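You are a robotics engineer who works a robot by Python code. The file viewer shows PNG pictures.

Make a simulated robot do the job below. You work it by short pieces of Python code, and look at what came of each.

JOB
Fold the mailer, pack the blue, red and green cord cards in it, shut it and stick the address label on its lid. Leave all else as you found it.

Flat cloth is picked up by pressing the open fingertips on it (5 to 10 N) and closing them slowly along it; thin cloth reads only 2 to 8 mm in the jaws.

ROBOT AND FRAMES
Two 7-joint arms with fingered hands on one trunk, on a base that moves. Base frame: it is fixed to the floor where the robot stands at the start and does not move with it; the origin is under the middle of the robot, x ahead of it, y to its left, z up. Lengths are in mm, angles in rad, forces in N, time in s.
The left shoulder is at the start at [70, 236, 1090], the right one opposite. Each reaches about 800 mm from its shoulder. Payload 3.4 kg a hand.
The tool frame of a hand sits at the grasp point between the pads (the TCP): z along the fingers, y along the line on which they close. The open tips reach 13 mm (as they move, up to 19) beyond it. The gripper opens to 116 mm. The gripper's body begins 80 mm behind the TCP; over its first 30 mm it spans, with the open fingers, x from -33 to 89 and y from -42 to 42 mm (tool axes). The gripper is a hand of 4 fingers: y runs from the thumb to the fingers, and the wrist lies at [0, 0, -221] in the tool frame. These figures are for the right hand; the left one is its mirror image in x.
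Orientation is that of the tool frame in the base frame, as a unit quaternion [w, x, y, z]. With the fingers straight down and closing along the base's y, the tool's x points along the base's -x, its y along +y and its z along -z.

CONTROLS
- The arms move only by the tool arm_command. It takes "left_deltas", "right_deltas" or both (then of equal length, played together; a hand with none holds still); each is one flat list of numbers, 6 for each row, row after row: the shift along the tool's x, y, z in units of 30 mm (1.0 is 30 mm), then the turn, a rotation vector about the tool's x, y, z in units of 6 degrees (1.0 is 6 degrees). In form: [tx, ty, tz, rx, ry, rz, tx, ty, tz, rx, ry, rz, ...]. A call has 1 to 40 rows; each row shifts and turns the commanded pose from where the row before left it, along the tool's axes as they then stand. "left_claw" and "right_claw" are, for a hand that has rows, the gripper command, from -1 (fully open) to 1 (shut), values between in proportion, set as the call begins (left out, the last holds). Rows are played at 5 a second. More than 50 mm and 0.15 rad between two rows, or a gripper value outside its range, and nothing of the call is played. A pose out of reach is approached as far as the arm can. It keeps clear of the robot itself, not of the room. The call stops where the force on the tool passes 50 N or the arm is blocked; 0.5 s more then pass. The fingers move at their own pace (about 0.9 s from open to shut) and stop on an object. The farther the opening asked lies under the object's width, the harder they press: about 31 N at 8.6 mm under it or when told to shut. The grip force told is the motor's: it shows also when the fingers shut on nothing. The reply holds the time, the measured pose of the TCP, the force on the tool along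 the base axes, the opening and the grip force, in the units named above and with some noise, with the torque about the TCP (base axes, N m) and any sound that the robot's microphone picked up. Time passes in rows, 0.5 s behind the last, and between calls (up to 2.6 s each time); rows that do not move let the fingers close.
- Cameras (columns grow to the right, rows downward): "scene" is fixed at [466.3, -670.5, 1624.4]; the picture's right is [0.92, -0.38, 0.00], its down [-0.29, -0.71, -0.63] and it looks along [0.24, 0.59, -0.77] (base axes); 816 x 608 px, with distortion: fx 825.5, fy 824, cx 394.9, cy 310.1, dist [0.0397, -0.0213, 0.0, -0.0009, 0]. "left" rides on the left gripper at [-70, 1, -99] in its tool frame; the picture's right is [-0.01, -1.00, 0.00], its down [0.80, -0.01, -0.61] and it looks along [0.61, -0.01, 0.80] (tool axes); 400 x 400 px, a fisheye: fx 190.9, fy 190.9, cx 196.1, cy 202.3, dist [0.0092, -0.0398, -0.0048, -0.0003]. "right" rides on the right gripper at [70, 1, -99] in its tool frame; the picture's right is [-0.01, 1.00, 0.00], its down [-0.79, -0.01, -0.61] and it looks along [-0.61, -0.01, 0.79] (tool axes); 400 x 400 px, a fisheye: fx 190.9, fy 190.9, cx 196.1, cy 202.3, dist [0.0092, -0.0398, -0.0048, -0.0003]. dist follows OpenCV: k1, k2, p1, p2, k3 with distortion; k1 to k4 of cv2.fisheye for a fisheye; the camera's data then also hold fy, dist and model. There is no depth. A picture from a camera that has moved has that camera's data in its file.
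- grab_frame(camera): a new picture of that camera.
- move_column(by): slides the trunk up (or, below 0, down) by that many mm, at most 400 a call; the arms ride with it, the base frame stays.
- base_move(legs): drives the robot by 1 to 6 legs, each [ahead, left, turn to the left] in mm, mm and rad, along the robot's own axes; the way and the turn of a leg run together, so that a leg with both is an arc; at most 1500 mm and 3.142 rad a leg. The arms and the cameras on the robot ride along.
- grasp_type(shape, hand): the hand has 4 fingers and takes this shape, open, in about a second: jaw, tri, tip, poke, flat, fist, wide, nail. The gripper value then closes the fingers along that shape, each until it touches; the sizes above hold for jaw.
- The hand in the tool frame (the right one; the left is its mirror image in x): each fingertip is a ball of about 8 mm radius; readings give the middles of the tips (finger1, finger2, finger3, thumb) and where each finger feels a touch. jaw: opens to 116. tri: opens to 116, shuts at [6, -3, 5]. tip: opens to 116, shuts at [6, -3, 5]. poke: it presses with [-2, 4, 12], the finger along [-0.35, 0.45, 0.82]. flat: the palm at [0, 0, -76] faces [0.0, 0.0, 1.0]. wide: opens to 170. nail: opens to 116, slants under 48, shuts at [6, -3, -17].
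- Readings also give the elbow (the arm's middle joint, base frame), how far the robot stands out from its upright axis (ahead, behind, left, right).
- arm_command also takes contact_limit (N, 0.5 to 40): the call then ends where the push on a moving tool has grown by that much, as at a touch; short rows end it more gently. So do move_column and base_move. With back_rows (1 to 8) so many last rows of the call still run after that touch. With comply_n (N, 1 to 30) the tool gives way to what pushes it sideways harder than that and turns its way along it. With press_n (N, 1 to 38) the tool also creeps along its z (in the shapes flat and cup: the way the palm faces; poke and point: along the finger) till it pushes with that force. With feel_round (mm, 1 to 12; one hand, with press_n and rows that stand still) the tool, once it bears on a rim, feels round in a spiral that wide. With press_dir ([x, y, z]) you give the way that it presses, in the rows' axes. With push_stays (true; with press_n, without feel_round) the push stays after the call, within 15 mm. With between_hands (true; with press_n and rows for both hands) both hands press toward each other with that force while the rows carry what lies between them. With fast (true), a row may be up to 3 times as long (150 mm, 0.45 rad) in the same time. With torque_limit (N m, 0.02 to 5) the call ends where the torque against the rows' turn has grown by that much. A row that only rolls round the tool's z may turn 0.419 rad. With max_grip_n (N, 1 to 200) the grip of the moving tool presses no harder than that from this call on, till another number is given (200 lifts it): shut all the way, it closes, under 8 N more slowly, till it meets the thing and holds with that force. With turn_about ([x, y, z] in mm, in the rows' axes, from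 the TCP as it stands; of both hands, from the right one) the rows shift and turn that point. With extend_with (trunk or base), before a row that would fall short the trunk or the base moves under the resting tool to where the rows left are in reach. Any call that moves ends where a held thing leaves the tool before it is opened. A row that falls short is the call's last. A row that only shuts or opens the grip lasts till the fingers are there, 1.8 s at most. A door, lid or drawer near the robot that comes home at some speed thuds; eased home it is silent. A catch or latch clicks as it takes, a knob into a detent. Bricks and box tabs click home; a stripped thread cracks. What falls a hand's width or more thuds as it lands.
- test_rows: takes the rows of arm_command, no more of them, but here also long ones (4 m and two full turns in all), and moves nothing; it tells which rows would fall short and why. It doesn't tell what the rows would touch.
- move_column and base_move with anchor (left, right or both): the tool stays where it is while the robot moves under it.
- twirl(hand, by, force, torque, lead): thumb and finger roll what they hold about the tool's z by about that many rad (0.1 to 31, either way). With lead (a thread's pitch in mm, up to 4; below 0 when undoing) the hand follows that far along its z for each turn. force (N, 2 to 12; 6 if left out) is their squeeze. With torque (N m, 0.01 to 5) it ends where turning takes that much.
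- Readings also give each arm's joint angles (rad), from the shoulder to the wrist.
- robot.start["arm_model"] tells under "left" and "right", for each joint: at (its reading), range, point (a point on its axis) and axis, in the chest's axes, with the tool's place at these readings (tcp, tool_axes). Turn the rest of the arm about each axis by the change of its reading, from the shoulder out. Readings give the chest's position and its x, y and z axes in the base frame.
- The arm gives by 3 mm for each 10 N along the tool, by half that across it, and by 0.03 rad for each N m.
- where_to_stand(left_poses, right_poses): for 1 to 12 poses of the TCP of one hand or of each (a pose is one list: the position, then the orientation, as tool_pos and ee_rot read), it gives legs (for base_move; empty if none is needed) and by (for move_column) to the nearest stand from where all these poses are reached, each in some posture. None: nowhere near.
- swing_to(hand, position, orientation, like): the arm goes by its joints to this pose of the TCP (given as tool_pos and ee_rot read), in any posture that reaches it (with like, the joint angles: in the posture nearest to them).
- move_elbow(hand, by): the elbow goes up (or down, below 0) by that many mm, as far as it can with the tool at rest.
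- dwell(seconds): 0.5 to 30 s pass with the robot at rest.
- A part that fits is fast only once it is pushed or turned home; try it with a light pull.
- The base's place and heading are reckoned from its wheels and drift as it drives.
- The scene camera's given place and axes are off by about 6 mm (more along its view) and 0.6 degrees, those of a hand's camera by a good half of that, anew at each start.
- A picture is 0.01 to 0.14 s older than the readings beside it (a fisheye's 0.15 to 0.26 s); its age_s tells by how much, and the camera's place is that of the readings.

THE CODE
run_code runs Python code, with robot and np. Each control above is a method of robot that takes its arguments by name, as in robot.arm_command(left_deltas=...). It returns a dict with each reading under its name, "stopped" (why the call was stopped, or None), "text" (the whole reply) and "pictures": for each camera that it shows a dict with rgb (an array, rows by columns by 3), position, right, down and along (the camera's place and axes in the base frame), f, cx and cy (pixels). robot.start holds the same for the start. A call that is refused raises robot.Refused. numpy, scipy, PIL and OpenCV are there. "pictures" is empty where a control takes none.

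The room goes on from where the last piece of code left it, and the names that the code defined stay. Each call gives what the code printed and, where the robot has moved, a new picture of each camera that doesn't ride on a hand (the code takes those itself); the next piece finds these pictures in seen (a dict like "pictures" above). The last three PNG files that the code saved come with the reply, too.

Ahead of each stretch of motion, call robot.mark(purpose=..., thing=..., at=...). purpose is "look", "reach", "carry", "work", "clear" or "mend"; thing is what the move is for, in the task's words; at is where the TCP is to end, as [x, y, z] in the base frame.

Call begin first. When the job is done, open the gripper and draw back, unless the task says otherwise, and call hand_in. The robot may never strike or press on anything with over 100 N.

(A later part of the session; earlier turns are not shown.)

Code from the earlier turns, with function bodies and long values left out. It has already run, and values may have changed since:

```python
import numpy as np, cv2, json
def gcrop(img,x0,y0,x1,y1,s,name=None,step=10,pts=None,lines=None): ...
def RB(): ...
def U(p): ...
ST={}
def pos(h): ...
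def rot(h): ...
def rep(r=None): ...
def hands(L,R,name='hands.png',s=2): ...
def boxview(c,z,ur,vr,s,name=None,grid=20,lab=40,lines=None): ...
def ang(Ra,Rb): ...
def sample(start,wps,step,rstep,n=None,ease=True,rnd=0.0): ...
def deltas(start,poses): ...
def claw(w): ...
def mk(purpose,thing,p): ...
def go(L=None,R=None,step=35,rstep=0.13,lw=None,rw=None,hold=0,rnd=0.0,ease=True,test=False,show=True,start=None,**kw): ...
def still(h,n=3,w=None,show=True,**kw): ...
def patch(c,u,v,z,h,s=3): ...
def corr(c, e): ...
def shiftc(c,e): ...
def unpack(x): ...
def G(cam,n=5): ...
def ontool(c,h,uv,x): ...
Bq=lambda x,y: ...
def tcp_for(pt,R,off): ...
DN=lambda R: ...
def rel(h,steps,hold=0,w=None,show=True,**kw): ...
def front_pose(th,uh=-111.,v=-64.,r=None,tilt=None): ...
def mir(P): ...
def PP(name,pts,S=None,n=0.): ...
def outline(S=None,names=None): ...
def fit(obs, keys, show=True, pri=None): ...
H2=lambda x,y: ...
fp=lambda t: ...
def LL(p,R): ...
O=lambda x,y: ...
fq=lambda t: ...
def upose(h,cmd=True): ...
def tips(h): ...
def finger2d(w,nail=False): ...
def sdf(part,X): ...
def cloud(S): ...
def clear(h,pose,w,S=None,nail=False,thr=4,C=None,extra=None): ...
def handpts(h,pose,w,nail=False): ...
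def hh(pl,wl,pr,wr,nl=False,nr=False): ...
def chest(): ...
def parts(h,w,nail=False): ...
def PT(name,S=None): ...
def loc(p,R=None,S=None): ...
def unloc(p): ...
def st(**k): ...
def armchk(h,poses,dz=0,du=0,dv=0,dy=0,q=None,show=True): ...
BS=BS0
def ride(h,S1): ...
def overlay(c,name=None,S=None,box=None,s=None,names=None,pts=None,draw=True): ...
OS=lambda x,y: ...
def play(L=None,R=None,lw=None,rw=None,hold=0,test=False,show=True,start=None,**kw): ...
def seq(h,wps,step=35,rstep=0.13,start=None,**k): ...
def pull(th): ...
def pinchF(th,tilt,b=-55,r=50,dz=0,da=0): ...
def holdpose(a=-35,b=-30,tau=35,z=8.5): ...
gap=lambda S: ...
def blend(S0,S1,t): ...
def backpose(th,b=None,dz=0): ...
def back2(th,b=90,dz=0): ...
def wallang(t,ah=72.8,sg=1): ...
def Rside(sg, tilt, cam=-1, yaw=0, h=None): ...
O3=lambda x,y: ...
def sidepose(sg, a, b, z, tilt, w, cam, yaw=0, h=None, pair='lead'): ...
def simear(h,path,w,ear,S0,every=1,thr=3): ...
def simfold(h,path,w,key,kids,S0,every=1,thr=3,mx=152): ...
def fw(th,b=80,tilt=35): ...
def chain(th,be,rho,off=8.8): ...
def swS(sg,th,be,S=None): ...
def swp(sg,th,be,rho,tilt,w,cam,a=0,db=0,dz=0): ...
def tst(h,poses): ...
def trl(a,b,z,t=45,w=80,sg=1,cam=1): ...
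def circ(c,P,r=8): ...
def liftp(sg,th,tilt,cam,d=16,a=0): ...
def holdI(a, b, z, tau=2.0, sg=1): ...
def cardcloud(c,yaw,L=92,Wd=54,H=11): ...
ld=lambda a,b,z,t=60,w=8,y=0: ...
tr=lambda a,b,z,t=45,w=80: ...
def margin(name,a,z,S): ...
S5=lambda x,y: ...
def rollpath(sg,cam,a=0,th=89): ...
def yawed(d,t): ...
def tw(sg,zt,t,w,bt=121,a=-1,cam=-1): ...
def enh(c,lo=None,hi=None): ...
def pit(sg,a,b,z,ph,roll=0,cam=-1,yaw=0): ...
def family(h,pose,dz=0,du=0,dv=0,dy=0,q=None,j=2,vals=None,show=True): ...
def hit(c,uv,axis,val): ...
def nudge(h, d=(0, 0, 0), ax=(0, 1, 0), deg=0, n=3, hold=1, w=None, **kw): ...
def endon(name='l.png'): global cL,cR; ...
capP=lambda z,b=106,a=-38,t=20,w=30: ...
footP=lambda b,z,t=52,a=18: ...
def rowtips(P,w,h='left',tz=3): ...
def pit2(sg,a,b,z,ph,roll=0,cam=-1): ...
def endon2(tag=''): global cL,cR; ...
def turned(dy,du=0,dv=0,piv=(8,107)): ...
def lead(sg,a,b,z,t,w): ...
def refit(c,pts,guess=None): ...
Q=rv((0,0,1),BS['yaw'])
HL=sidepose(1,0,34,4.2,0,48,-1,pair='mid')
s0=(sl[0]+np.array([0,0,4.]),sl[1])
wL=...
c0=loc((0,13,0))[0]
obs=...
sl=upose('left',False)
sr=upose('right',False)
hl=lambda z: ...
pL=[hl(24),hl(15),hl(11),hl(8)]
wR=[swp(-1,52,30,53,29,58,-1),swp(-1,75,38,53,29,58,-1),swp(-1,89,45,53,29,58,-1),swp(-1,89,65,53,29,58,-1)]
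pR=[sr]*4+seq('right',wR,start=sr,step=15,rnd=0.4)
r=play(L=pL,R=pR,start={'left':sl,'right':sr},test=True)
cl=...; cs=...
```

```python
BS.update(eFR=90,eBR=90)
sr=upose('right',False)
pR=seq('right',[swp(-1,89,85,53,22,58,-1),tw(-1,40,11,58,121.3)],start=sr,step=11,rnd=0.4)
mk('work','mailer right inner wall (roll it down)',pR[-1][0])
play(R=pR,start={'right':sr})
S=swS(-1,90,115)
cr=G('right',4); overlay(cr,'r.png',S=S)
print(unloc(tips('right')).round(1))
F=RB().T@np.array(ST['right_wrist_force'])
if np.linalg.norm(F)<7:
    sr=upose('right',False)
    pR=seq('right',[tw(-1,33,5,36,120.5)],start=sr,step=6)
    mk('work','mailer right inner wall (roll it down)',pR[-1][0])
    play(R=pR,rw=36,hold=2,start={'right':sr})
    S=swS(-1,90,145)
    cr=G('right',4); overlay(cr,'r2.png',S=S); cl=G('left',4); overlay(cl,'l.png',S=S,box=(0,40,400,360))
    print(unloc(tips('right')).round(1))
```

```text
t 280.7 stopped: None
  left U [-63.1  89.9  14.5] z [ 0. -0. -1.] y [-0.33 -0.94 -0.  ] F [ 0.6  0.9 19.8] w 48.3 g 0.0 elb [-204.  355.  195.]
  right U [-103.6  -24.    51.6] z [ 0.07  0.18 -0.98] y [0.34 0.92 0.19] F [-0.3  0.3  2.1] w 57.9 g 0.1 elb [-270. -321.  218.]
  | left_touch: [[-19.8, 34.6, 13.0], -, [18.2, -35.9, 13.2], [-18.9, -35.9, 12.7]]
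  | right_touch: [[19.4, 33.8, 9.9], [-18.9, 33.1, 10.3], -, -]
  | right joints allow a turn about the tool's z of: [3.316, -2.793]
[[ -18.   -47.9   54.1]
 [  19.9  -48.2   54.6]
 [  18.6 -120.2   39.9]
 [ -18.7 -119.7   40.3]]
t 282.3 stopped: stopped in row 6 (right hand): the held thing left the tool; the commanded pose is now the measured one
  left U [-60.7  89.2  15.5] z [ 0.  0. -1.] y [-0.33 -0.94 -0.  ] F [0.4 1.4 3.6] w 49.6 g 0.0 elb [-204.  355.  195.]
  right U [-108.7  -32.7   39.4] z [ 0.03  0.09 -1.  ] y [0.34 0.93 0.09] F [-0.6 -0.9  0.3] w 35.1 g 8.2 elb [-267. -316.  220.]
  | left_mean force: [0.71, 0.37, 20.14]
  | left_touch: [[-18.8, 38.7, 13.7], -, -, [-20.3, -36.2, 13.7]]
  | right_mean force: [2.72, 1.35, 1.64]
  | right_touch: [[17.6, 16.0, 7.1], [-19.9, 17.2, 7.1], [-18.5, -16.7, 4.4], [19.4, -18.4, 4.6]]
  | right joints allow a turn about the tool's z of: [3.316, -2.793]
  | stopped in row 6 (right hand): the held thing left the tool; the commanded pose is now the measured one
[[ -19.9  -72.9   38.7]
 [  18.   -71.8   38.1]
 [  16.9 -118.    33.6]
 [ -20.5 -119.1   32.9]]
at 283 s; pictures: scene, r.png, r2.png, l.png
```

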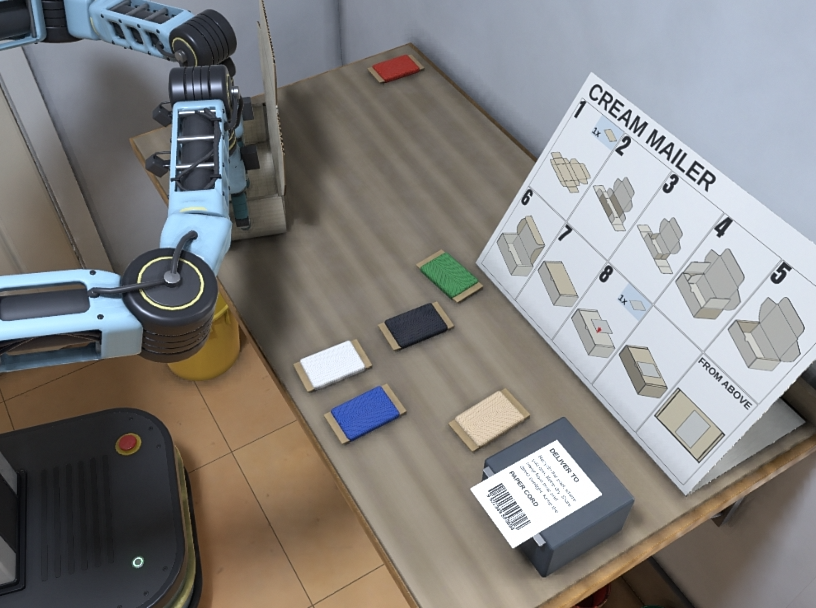

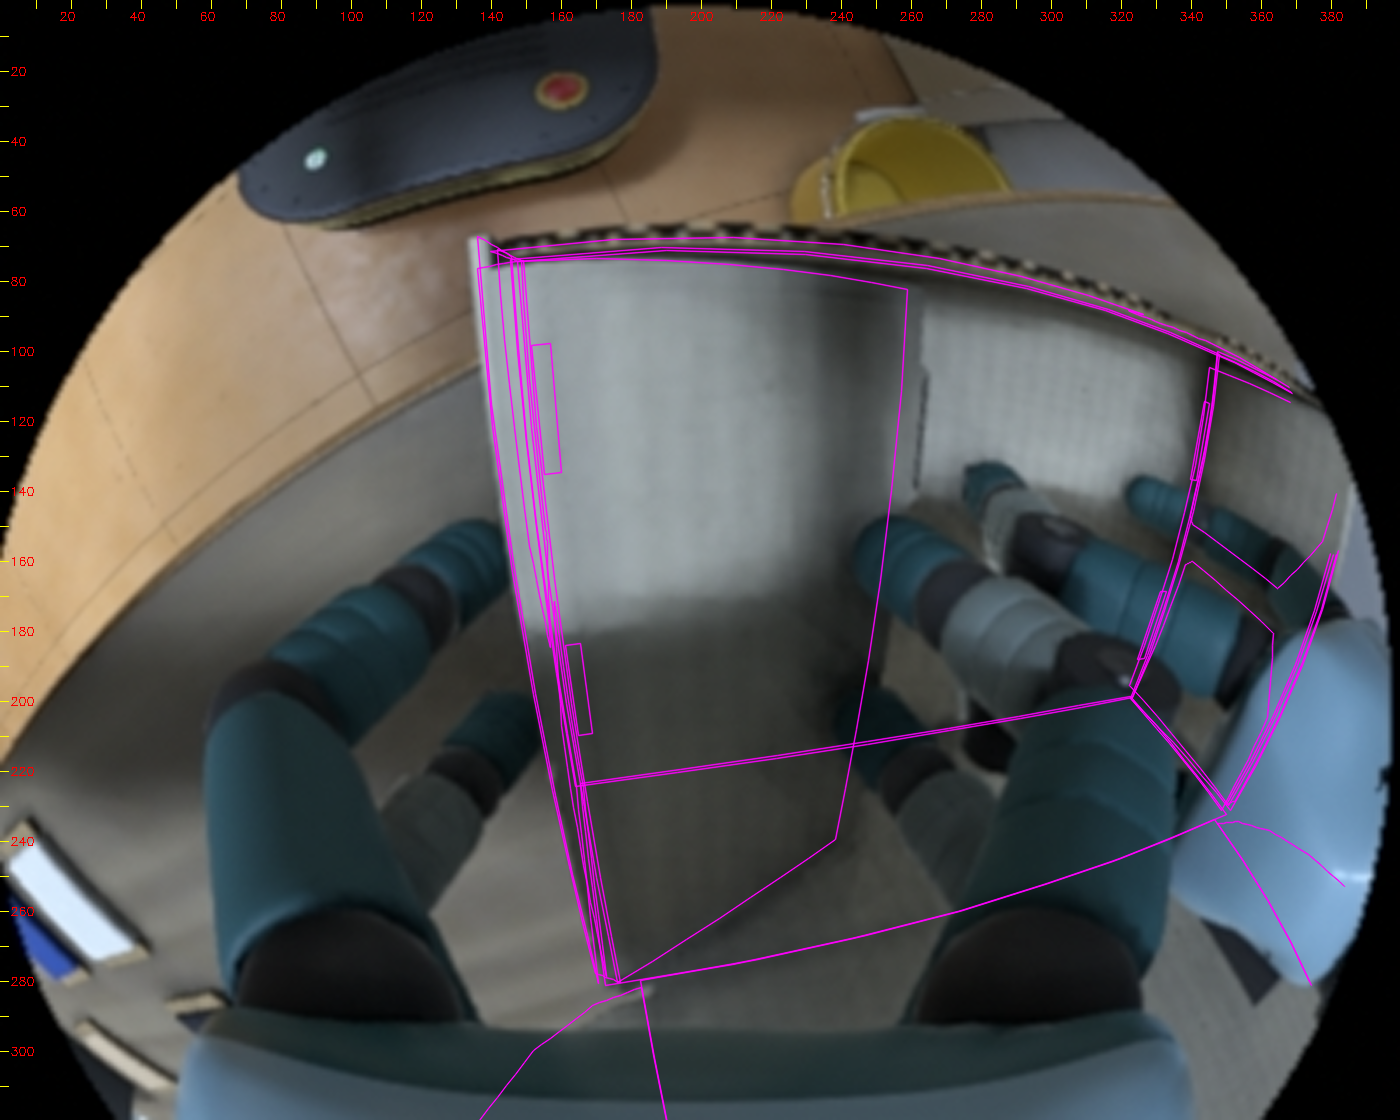

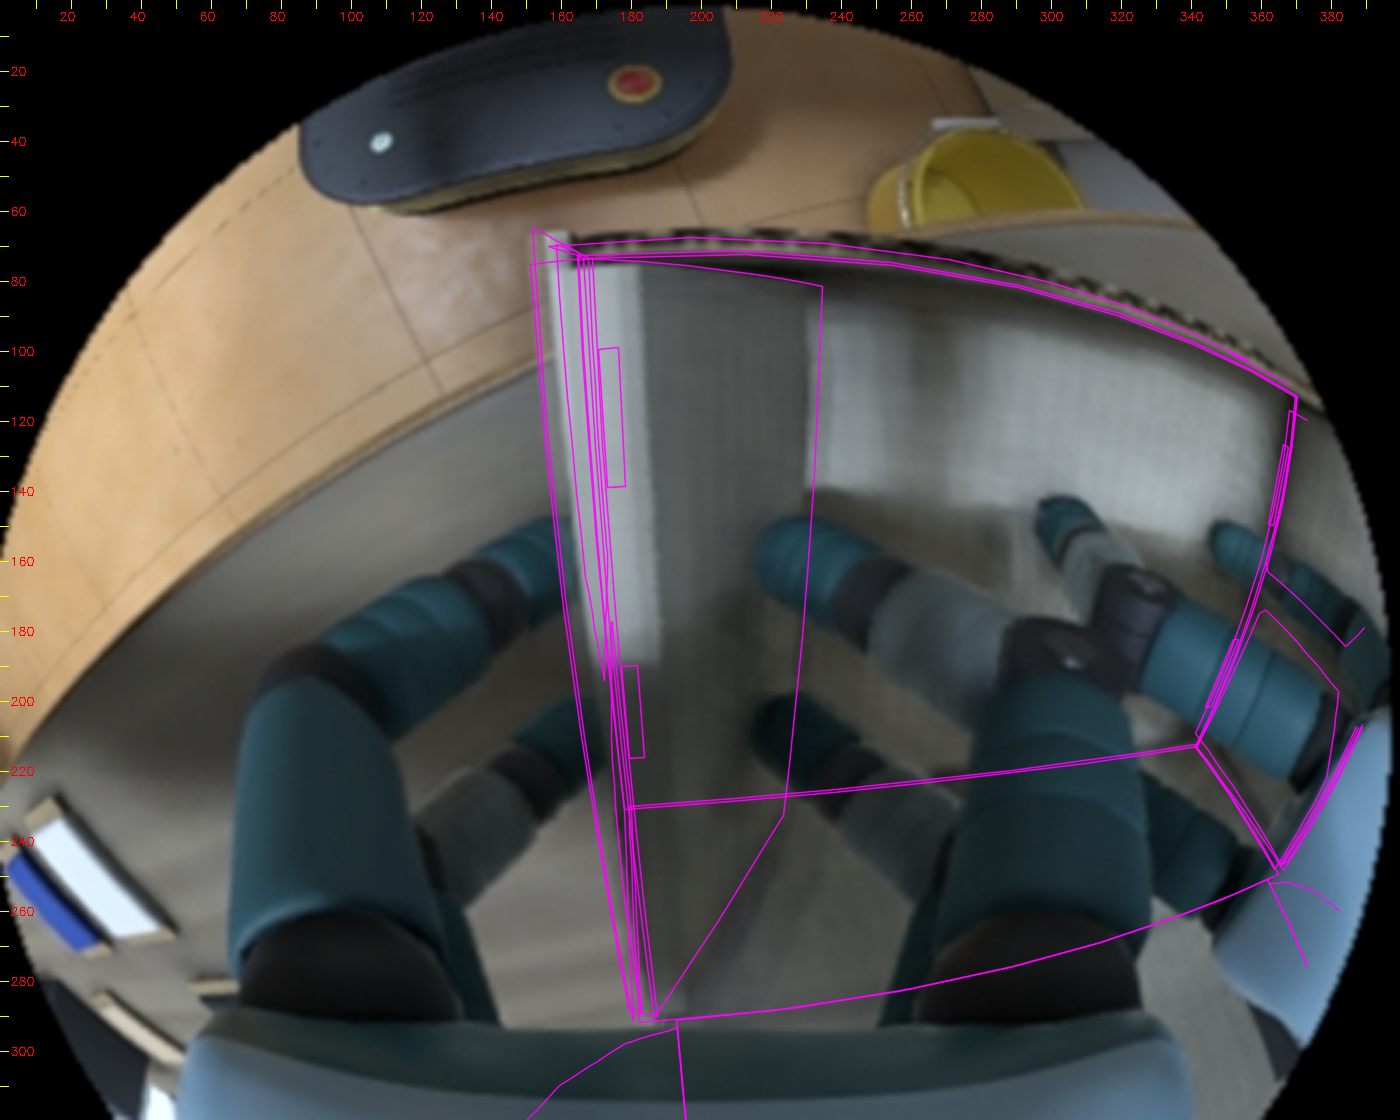

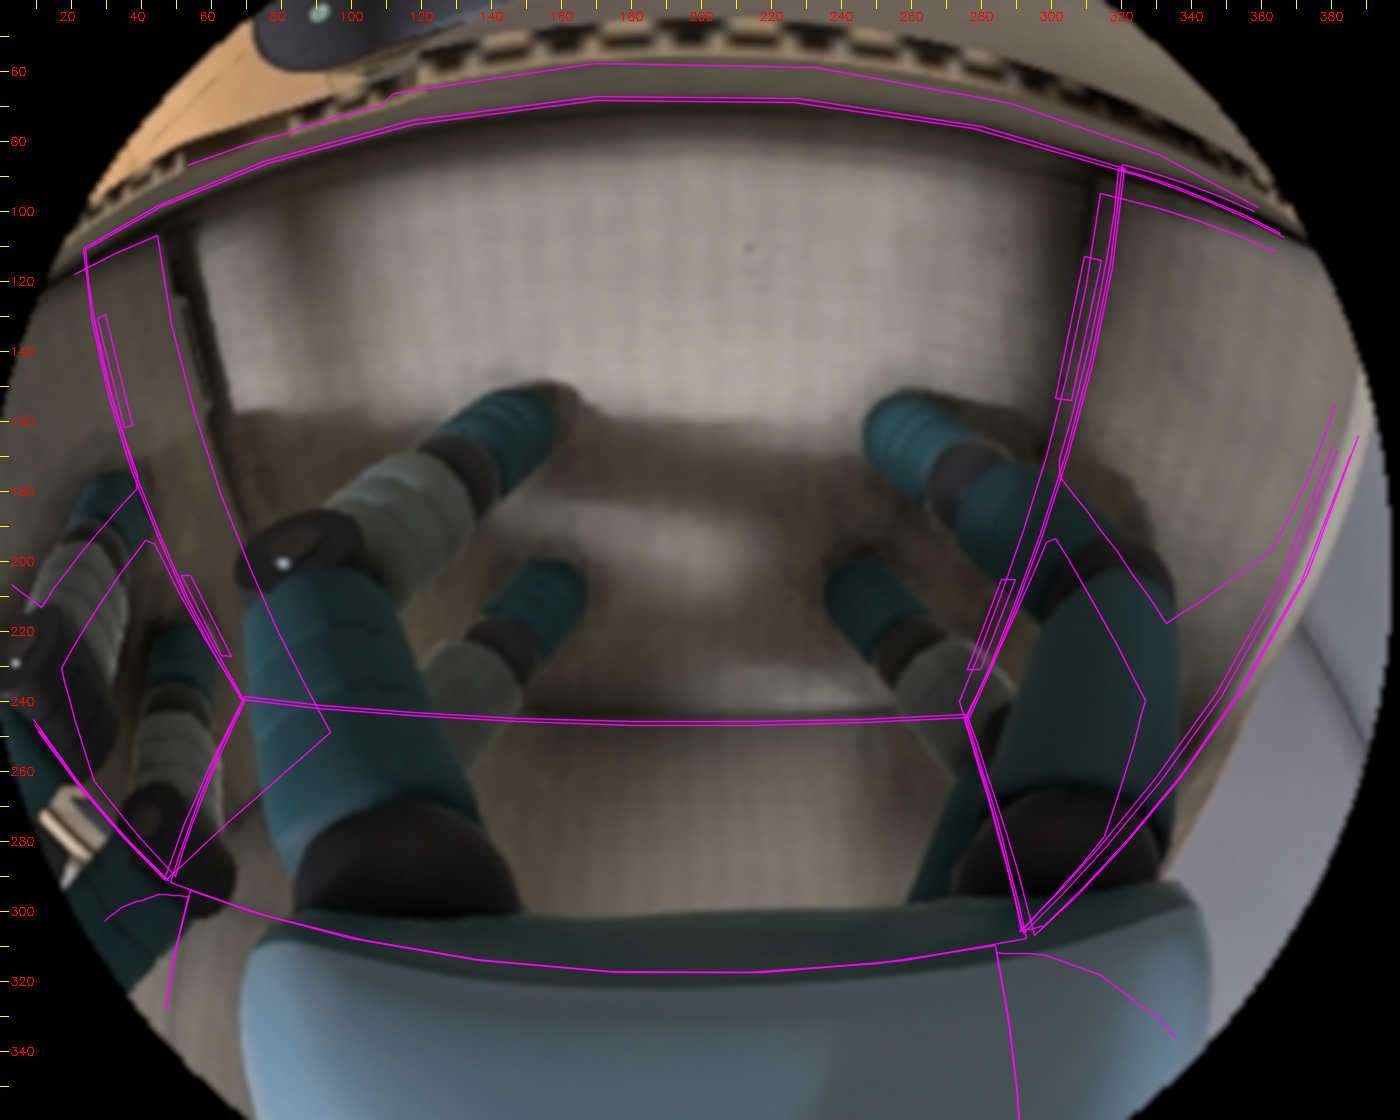

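```python
sl=upose('left',False); sr=upose('right',False)
pL=[(sl[0]+np.array([0,0,-z]),sl[1]) for z in(3.5,6.0)]
def lowrow(a,b,z,ph,roll):
    R=pit2(-1,0,0,0,ph,roll)[1]; return (loc((a,-b,z))[0]-R@np.array([19,0,4.]),R)
P1=pit2(-1,-5,105,71.5,49,5); lr=unloc(P1[0]+P1[1]@np.array([19,0,4.])); print(lr)
ws=[lowrow(-19+(lr[0]+19)*t,95.5+(-lr[1]-95.5)*t,36+(lr[2]-36)*t,49*t,5) for t in(.25,.5,.75,1)]
pR=[sr]+seq('right',ws,start=sr,rstep=0.11)
S=swS(-1,86,148)
for P in pR: print(unloc(P[0]).round(),[c for c in clear('right',P,35,S,thr=8) if c[2] not in('f1d','f2d','f3d','thd')][:3],hh(sl,48,P,35))
r=play(L=pL,R=pR,start={'left':sl,'right':sr},test=True)
armchk('right',[pR[-1]])
print(rowtips(P1,35,tz=4))
```

```text
[ -14.44628323 -103.52151455   54.60083393]
[ -2. -95.  39.] [(5.7, 'oR', 'thm'), (5.9, 'oR', 'f3m')] (24.1, 'f1m')
[ -1. -96.  42.] [(6.3, 'oR', 'thm'), (6.5, 'oR', 'f3m')] (25.3, 'f1m')
[ -0. -97.  46.] [(7.5, 'oR', 'thm'), (7.8, 'oR', 'f3m')] (27.7, 'f1m')
[ -0. -99.  51.] [] (29.8, 'f1m')
[  -1. -100.   55.] [] (31.6, 'f1m')
[  -2. -101.   59.] [] (33.3, 'f1m')
[  -2. -102.   63.] [] (34.8, 'f1m')
[  -3. -103.   66.] [] (36.2, 'f1m')
[  -4. -104.   70.] [] (37.5, 'f1m')
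[  -5. -105.   72.] [] (38.2, 'f1m')
10 rows: ['every row is in reach', 'left fingertips at the last pose, as now bent (base frame): [[579.0, 323.0, 768.0], [617.0, 319.0, 769.0], [628.0, 372.0, 769.0], [592.0, 383.0, 769.0]]', 'right fingertips at the last pose, as now bent (base frame): [[561.0, 233.0, 821.0], [585.0, 226.0, 849.0], [578.0, 193.0, 846.0], [554.0, 200.0, 818.0]]']
  e 0.0 [ 1.42  0.01 -1.72  1.97  0.58 -1.83  0.46] elb [-259. -299.  245.] wr [-277.    4.  216.]
[[  10.5  -80.6   85.4]
 [ -14.4  -78.1   56.8]
 [ -14.4 -128.9   52.4]
 [  10.5 -131.4   80.9]]
at 283 s; pictures: scene
```

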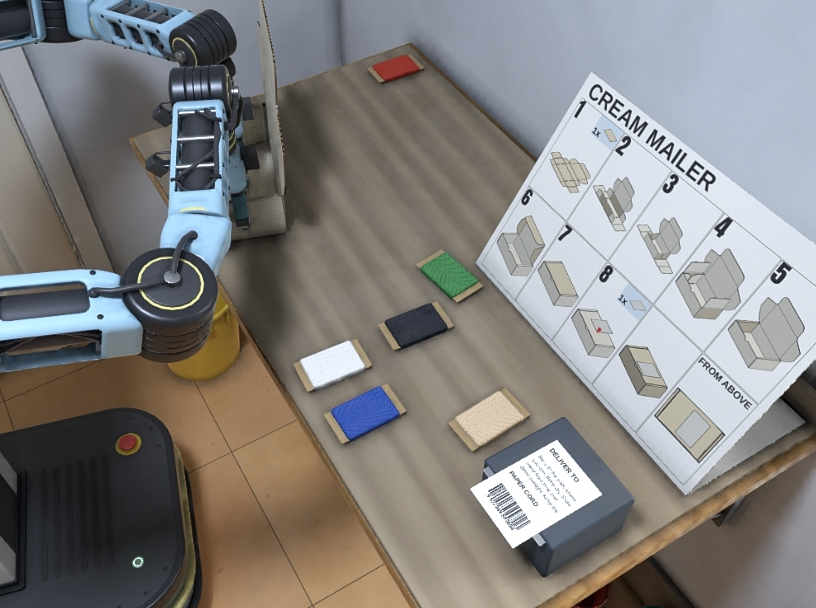

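```python
P1=pit2(-1,-5,108,71.5,49,5); lr=unloc(P1[0]+P1[1]@np.array([19,0,4.]))
ws=[lowrow(-19+(lr[0]+19)*t,95.5+(-lr[1]-95.5)*t,36+(lr[2]-36)*t,49*t,5) for t in(.25,.5,.75,1)]
pR=[sr]+seq('right',ws,start=sr,rstep=0.11)
mk('work','mailer right inner wall (get over its top)',pR[-1][0])
play(L=pL,R=pR,start={'left':sl,'right':sr})
S=swS(-1,84,142)
cr=G('right',5); overlay(cr,'r.png',S=S,box=(60,20,340,300),s=4.5); cl=G('left',4); overlay(cl,'l.png',S=S,box=(0,40,400,360))
cs=G('scene',5); overlay(cs,'s.png',S=S,box=(130,60,330,330),s=4)
print(unloc(tips('right')).round(1))
```

```text
t 284.0 stopped: stopped in row 4 (right hand): the held thing left the tool; the commanded pose is now the measured one
  left U [-59.9  88.9  15.1] z [ 0. -0. -1.] y [-0.33 -0.94 -0.  ] F [-1.   0.7  4.6] w 47.4 g 0.1 elb [-205.  356.  196.]
  right U [-107.8  -32.3   41.4] z [ 0.09  0.07 -0.99] y [0.34 0.94 0.1 ] F [-0.   0.5  0.7] w 35.3 g 0.0 elb [-262. -318.  228.]
  | left_touch: [[-18.9, 35.7, 14.4], -, [18.6, -35.1, 14.0], [-19.4, -35.0, 13.6]]
  | right_touch: [-, [-18.0, 22.2, 7.8], -, -]
  | left joints allow a turn about the tool's z of: [5.411, -0.698]
  | right joints allow a turn about the tool's z of: [3.316, -2.967]
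  | stopped in row 4 (right hand): the held thing left the tool; the commanded pose is now the measured one
[[ -20.   -64.4   38.3]
 [  19.   -67.3   40.2]
 [  18.7 -119.4   35.1]
 [ -20.1 -118.8   33.1]]
at 284 s; pictures: scene, r.png, l.png, s.png
```

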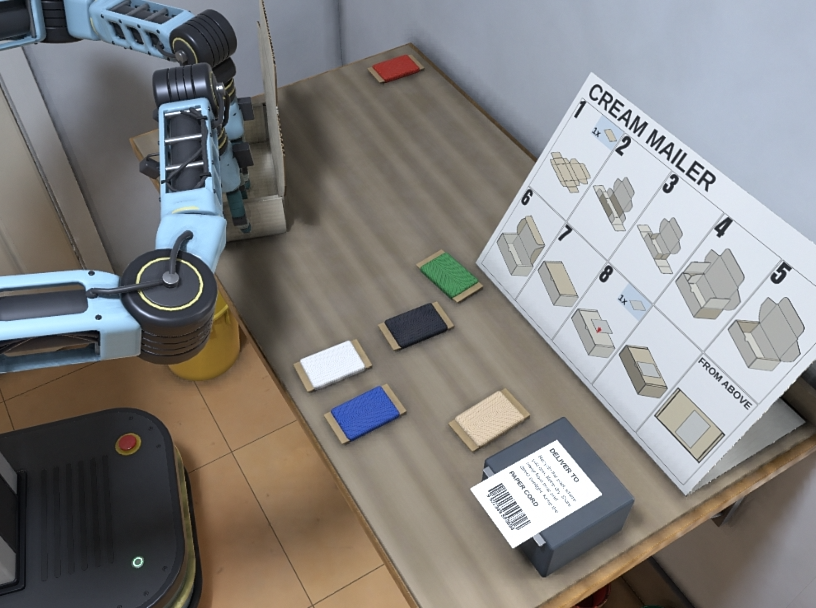

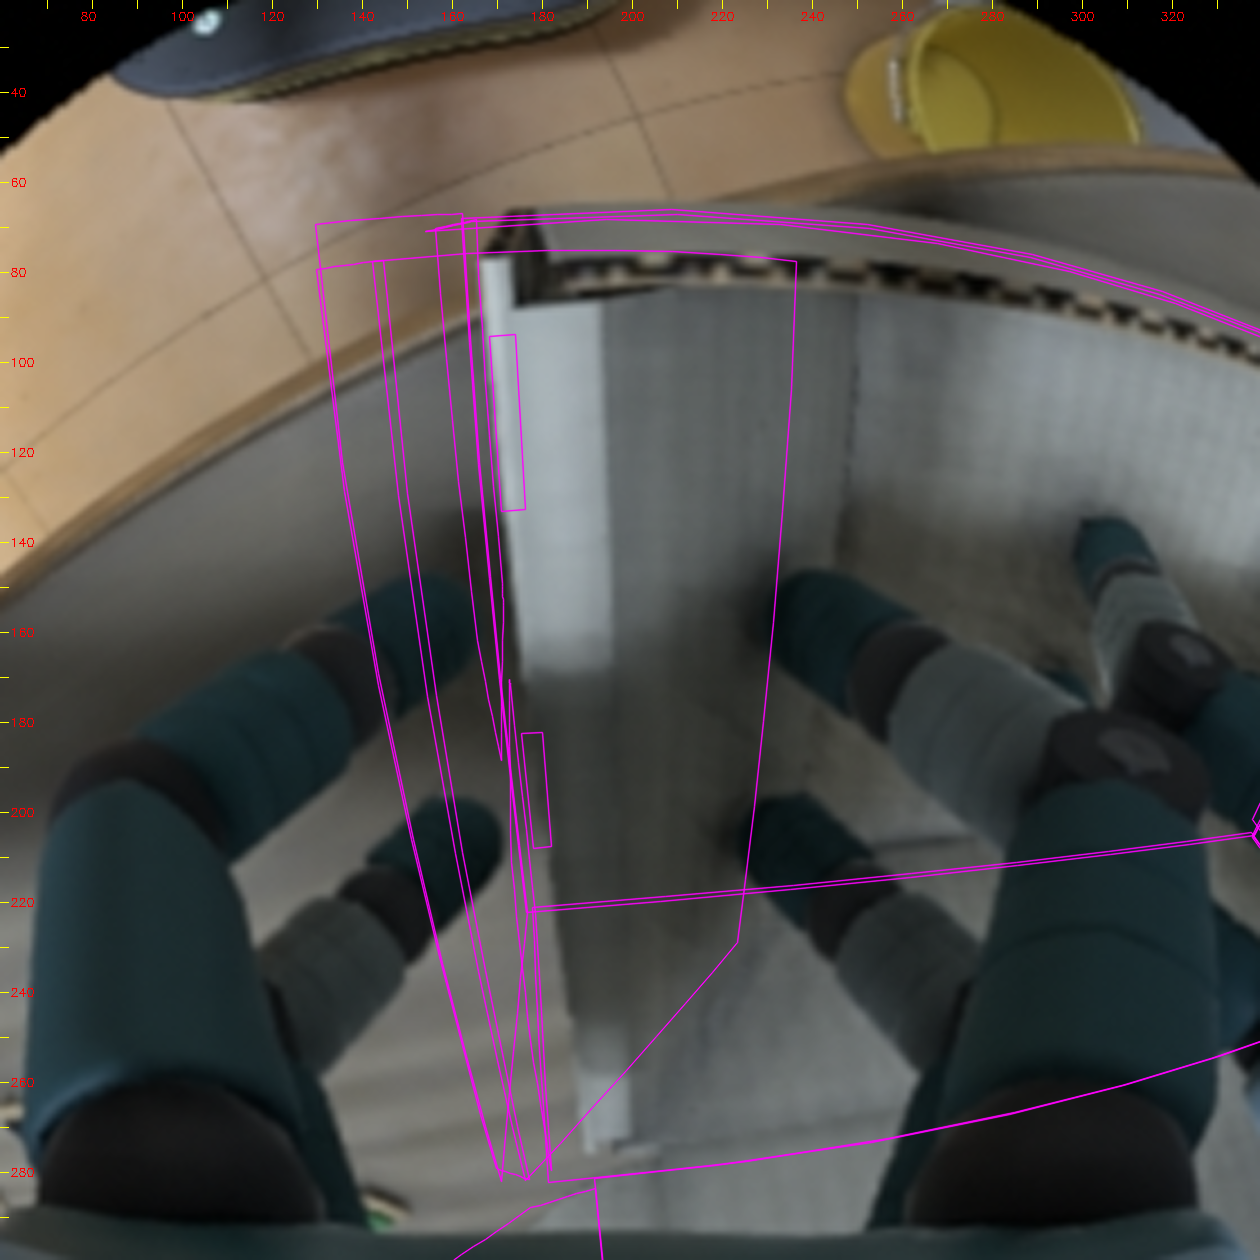

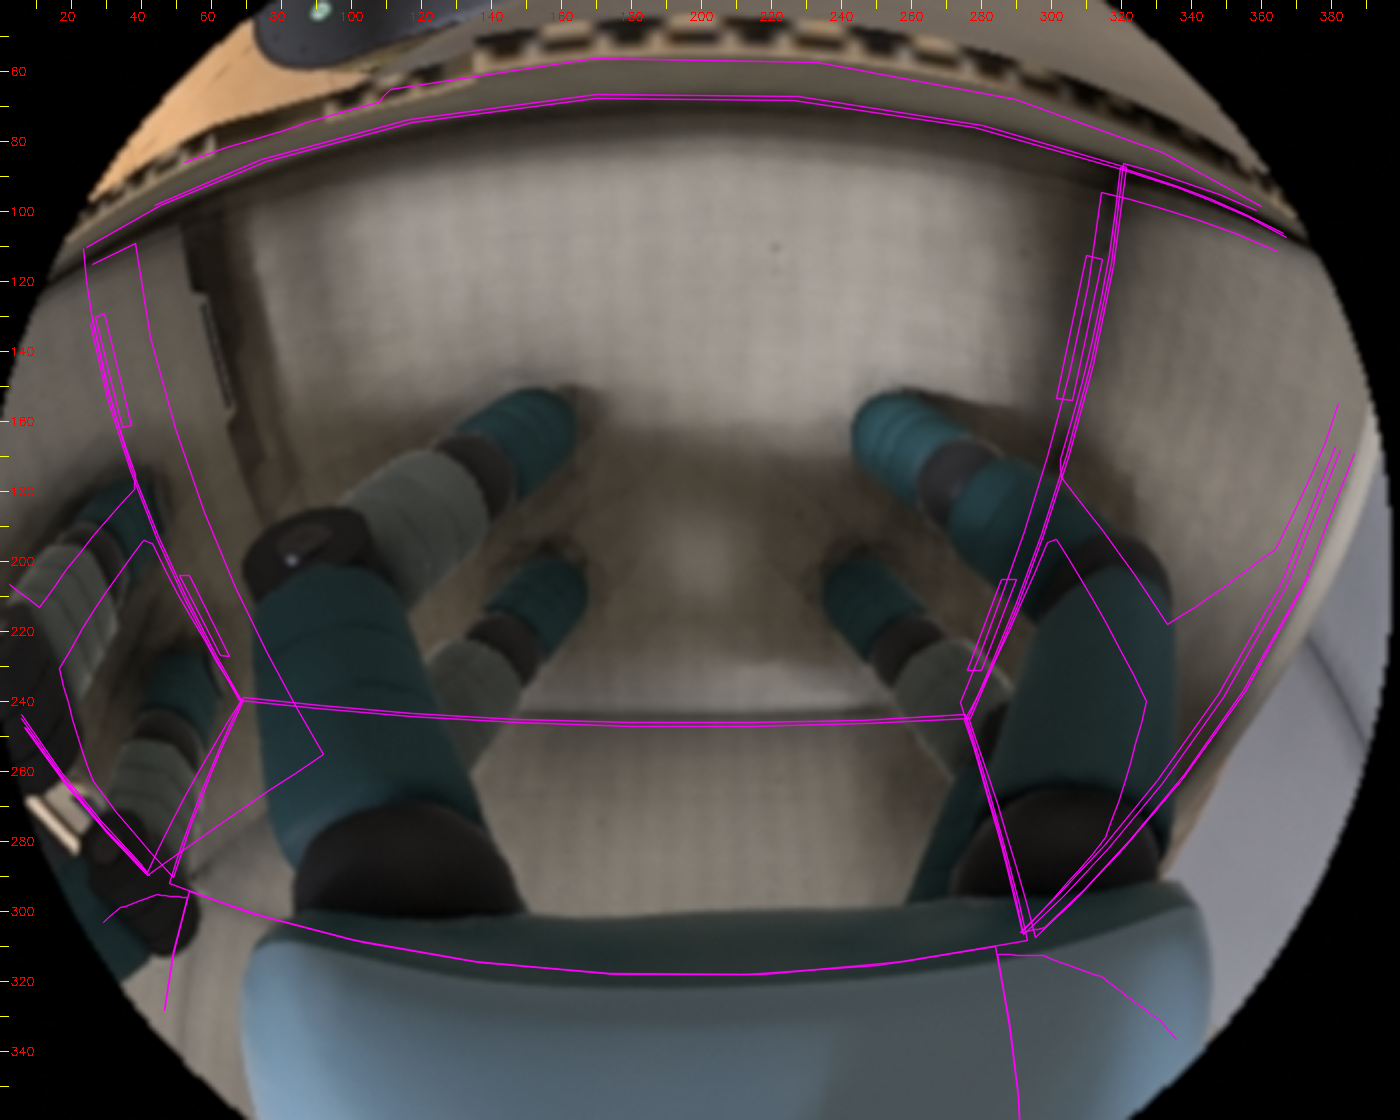

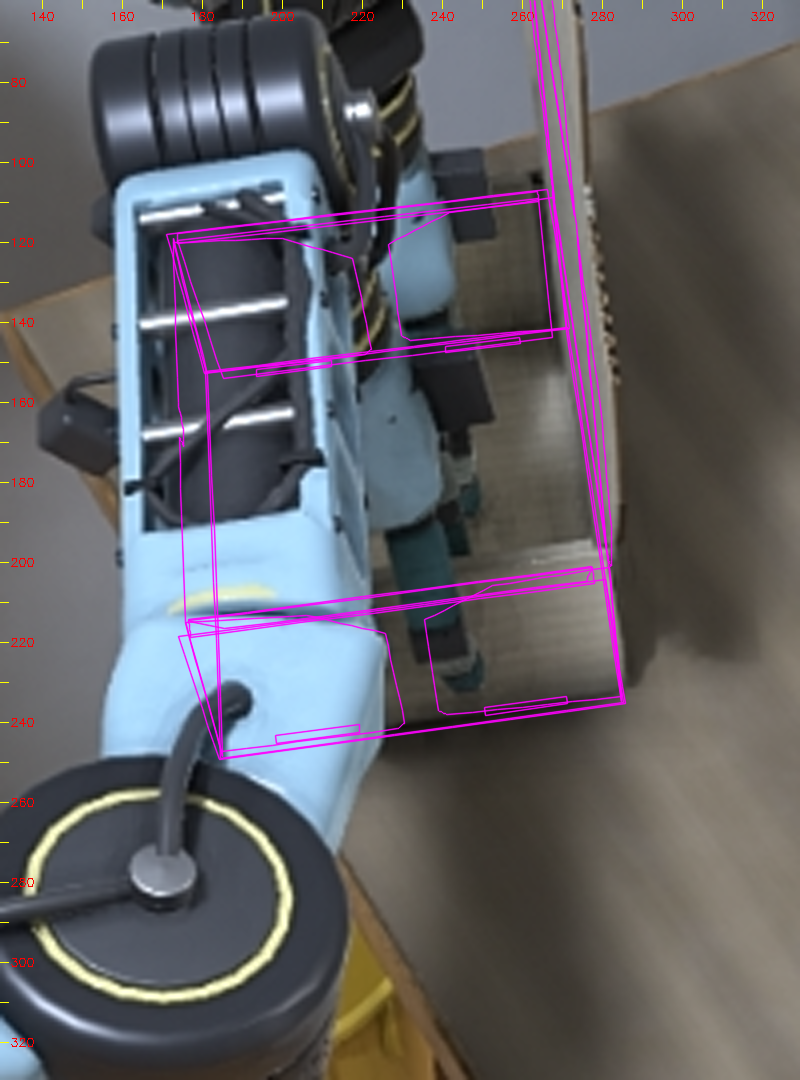

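```python
gcrop(cs['rgb'],235,180,305,250,14,'s.png')
gcrop(cr['rgb'],140,50,220,110,12,'r.png')
```

```text
at 284 s; pictures: s.png, r.png
```

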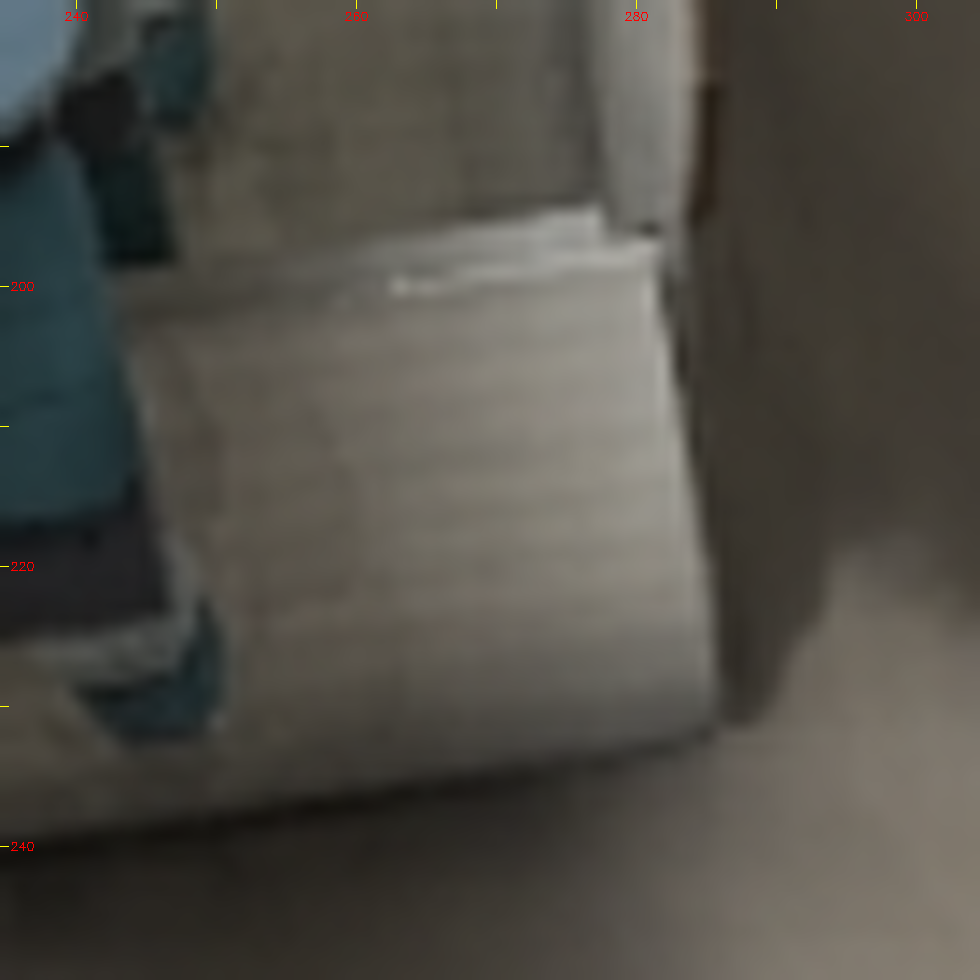

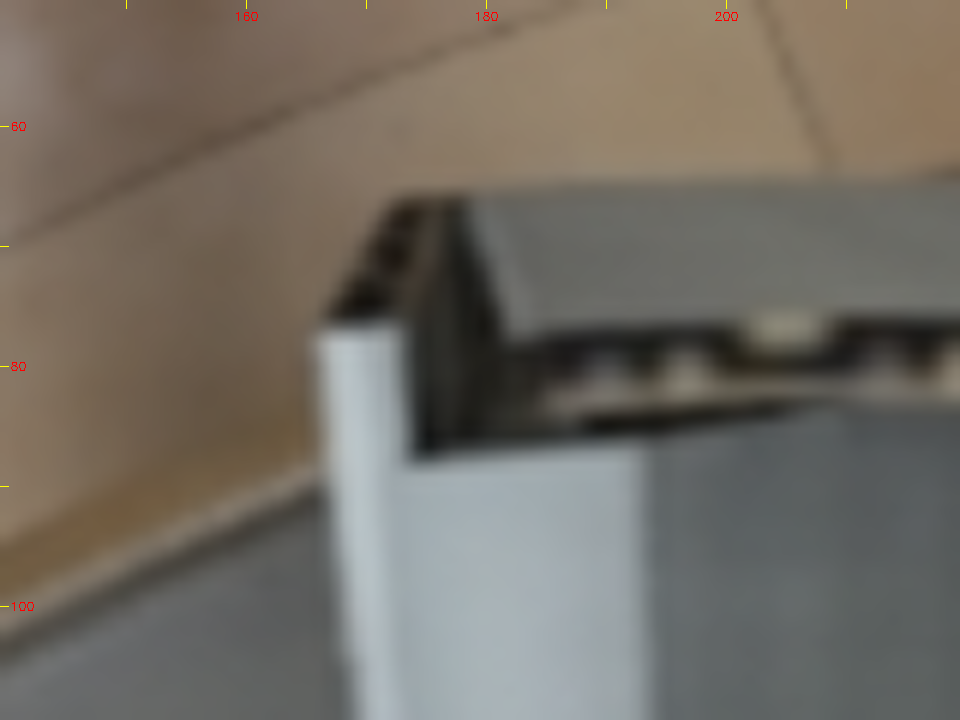

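```python
BS.update(swS(-1,88,140))
obs=[(cs,(285.6,231.2),'base',(73.5,-111.3)),(cs,(281.3,197.3),'oR',(73.5,-179)),(cr,(170.5,77),'oR',(-73.5,-179)),(cr,(175,66.2),'base',(-73.5,-110.5)),(cr,(181.5,80),'F',(-139.7,-108.5)),(cl,(135,54),'F',(-139.7,10))]
fit(obs,['u','v','yaw','oR'])
overlay(cr,'r0.png',box=(60,20,340,300),s=4.5)
print(unloc(tips('right')).round(1),unloc(tips('left')).round(1))
sl=upose('left',False); sr=upose('right',False)
pL=[(sl[0]+np.array([0,0,-z]),sl[1]) for z in(3.5,6.0)]
l0=unloc(sr[0]+sr[1]@np.array([19,0,4.]))
P1=pit2(-1,-5,108,71.5,49,5); lr=unloc(P1[0]+P1[1]@np.array([19,0,4.]))
ws=[lowrow(*((l0+(lr-l0)*t)*[1,-1,1]),4+45*t,5) for t in(.25,.5,.75,1)]
pR=[sr]+seq('right',ws,start=sr,rstep=0.11)
if abs(BS['yaw']+19.8)<2.5 and 80<BS['oR']<92:
    mk('work','mailer right inner wall (get over its top)',pR[-1][0])
    play(L=pL,R=pR,start={'left':sl,'right':sr})
    S=swS(-1,84,142)
    cr=G('right',5); overlay(cr,'r.png',S=S,box=(60,20,340,300),s=4.5); cl=G('left',4); overlay(cl,'l.png',S=S,box=(0,40,400,360))
    print(unloc(tips('right')).round(1))
```

```text
{'u': -72.0, 'v': 64.8, 'yaw': -19.0, 'oR': 88.2} [1.2 0.8 3.5 1.8 3.1 2.5]
[[ -21.1  -73.3   38.3]
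 [  17.9  -76.8   40.2]
 [  16.9 -128.9   35.1]
 [ -22.  -127.7   33.1]] [[-15.9  -5.1   9.9]
 [ 22.2  -5.5  10.4]
 [ 22.9  58.8  10. ]
 [-14.6  59.2  10.7]]
t 286.7 stopped: None
  left U [-60.   88.5  14.6] z [ 0. -0. -1.] y [-0.33 -0.94 -0.  ] F [-1.5  1.2 19. ] w 48.0 g 0.1 elb [-202.  355.  199.]
  right U [-113.1  -33.3   73.8] z [ 0.73 -0.19 -0.66] y [0.32 0.94 0.09] F [0.7 1.6 1. ] w 34.4 g 0.2 elb [-257. -296.  256.]
  | left_touch: [[-18.8, 35.1, 13.7], [17.5, 35.2, 13.3], [18.9, -35.2, 14.3], [-18.5, -34.9, 12.9]]
  | right_touch: [[21.8, 21.7, 8.0], -, -, -]
  | left joints allow a turn about the tool's z of: [5.411, -0.698]
  | right joints allow a turn about the tool's z of: [3.316, -3.84]
[[ -16.6  -79.5   59.6]
 [   9.1  -81.1   86.8]
 [   9.6 -132.5   82.9]
 [ -16.2 -129.8   53.9]]
at 287 s; pictures: scene, r0.png, r.png, l.png
```

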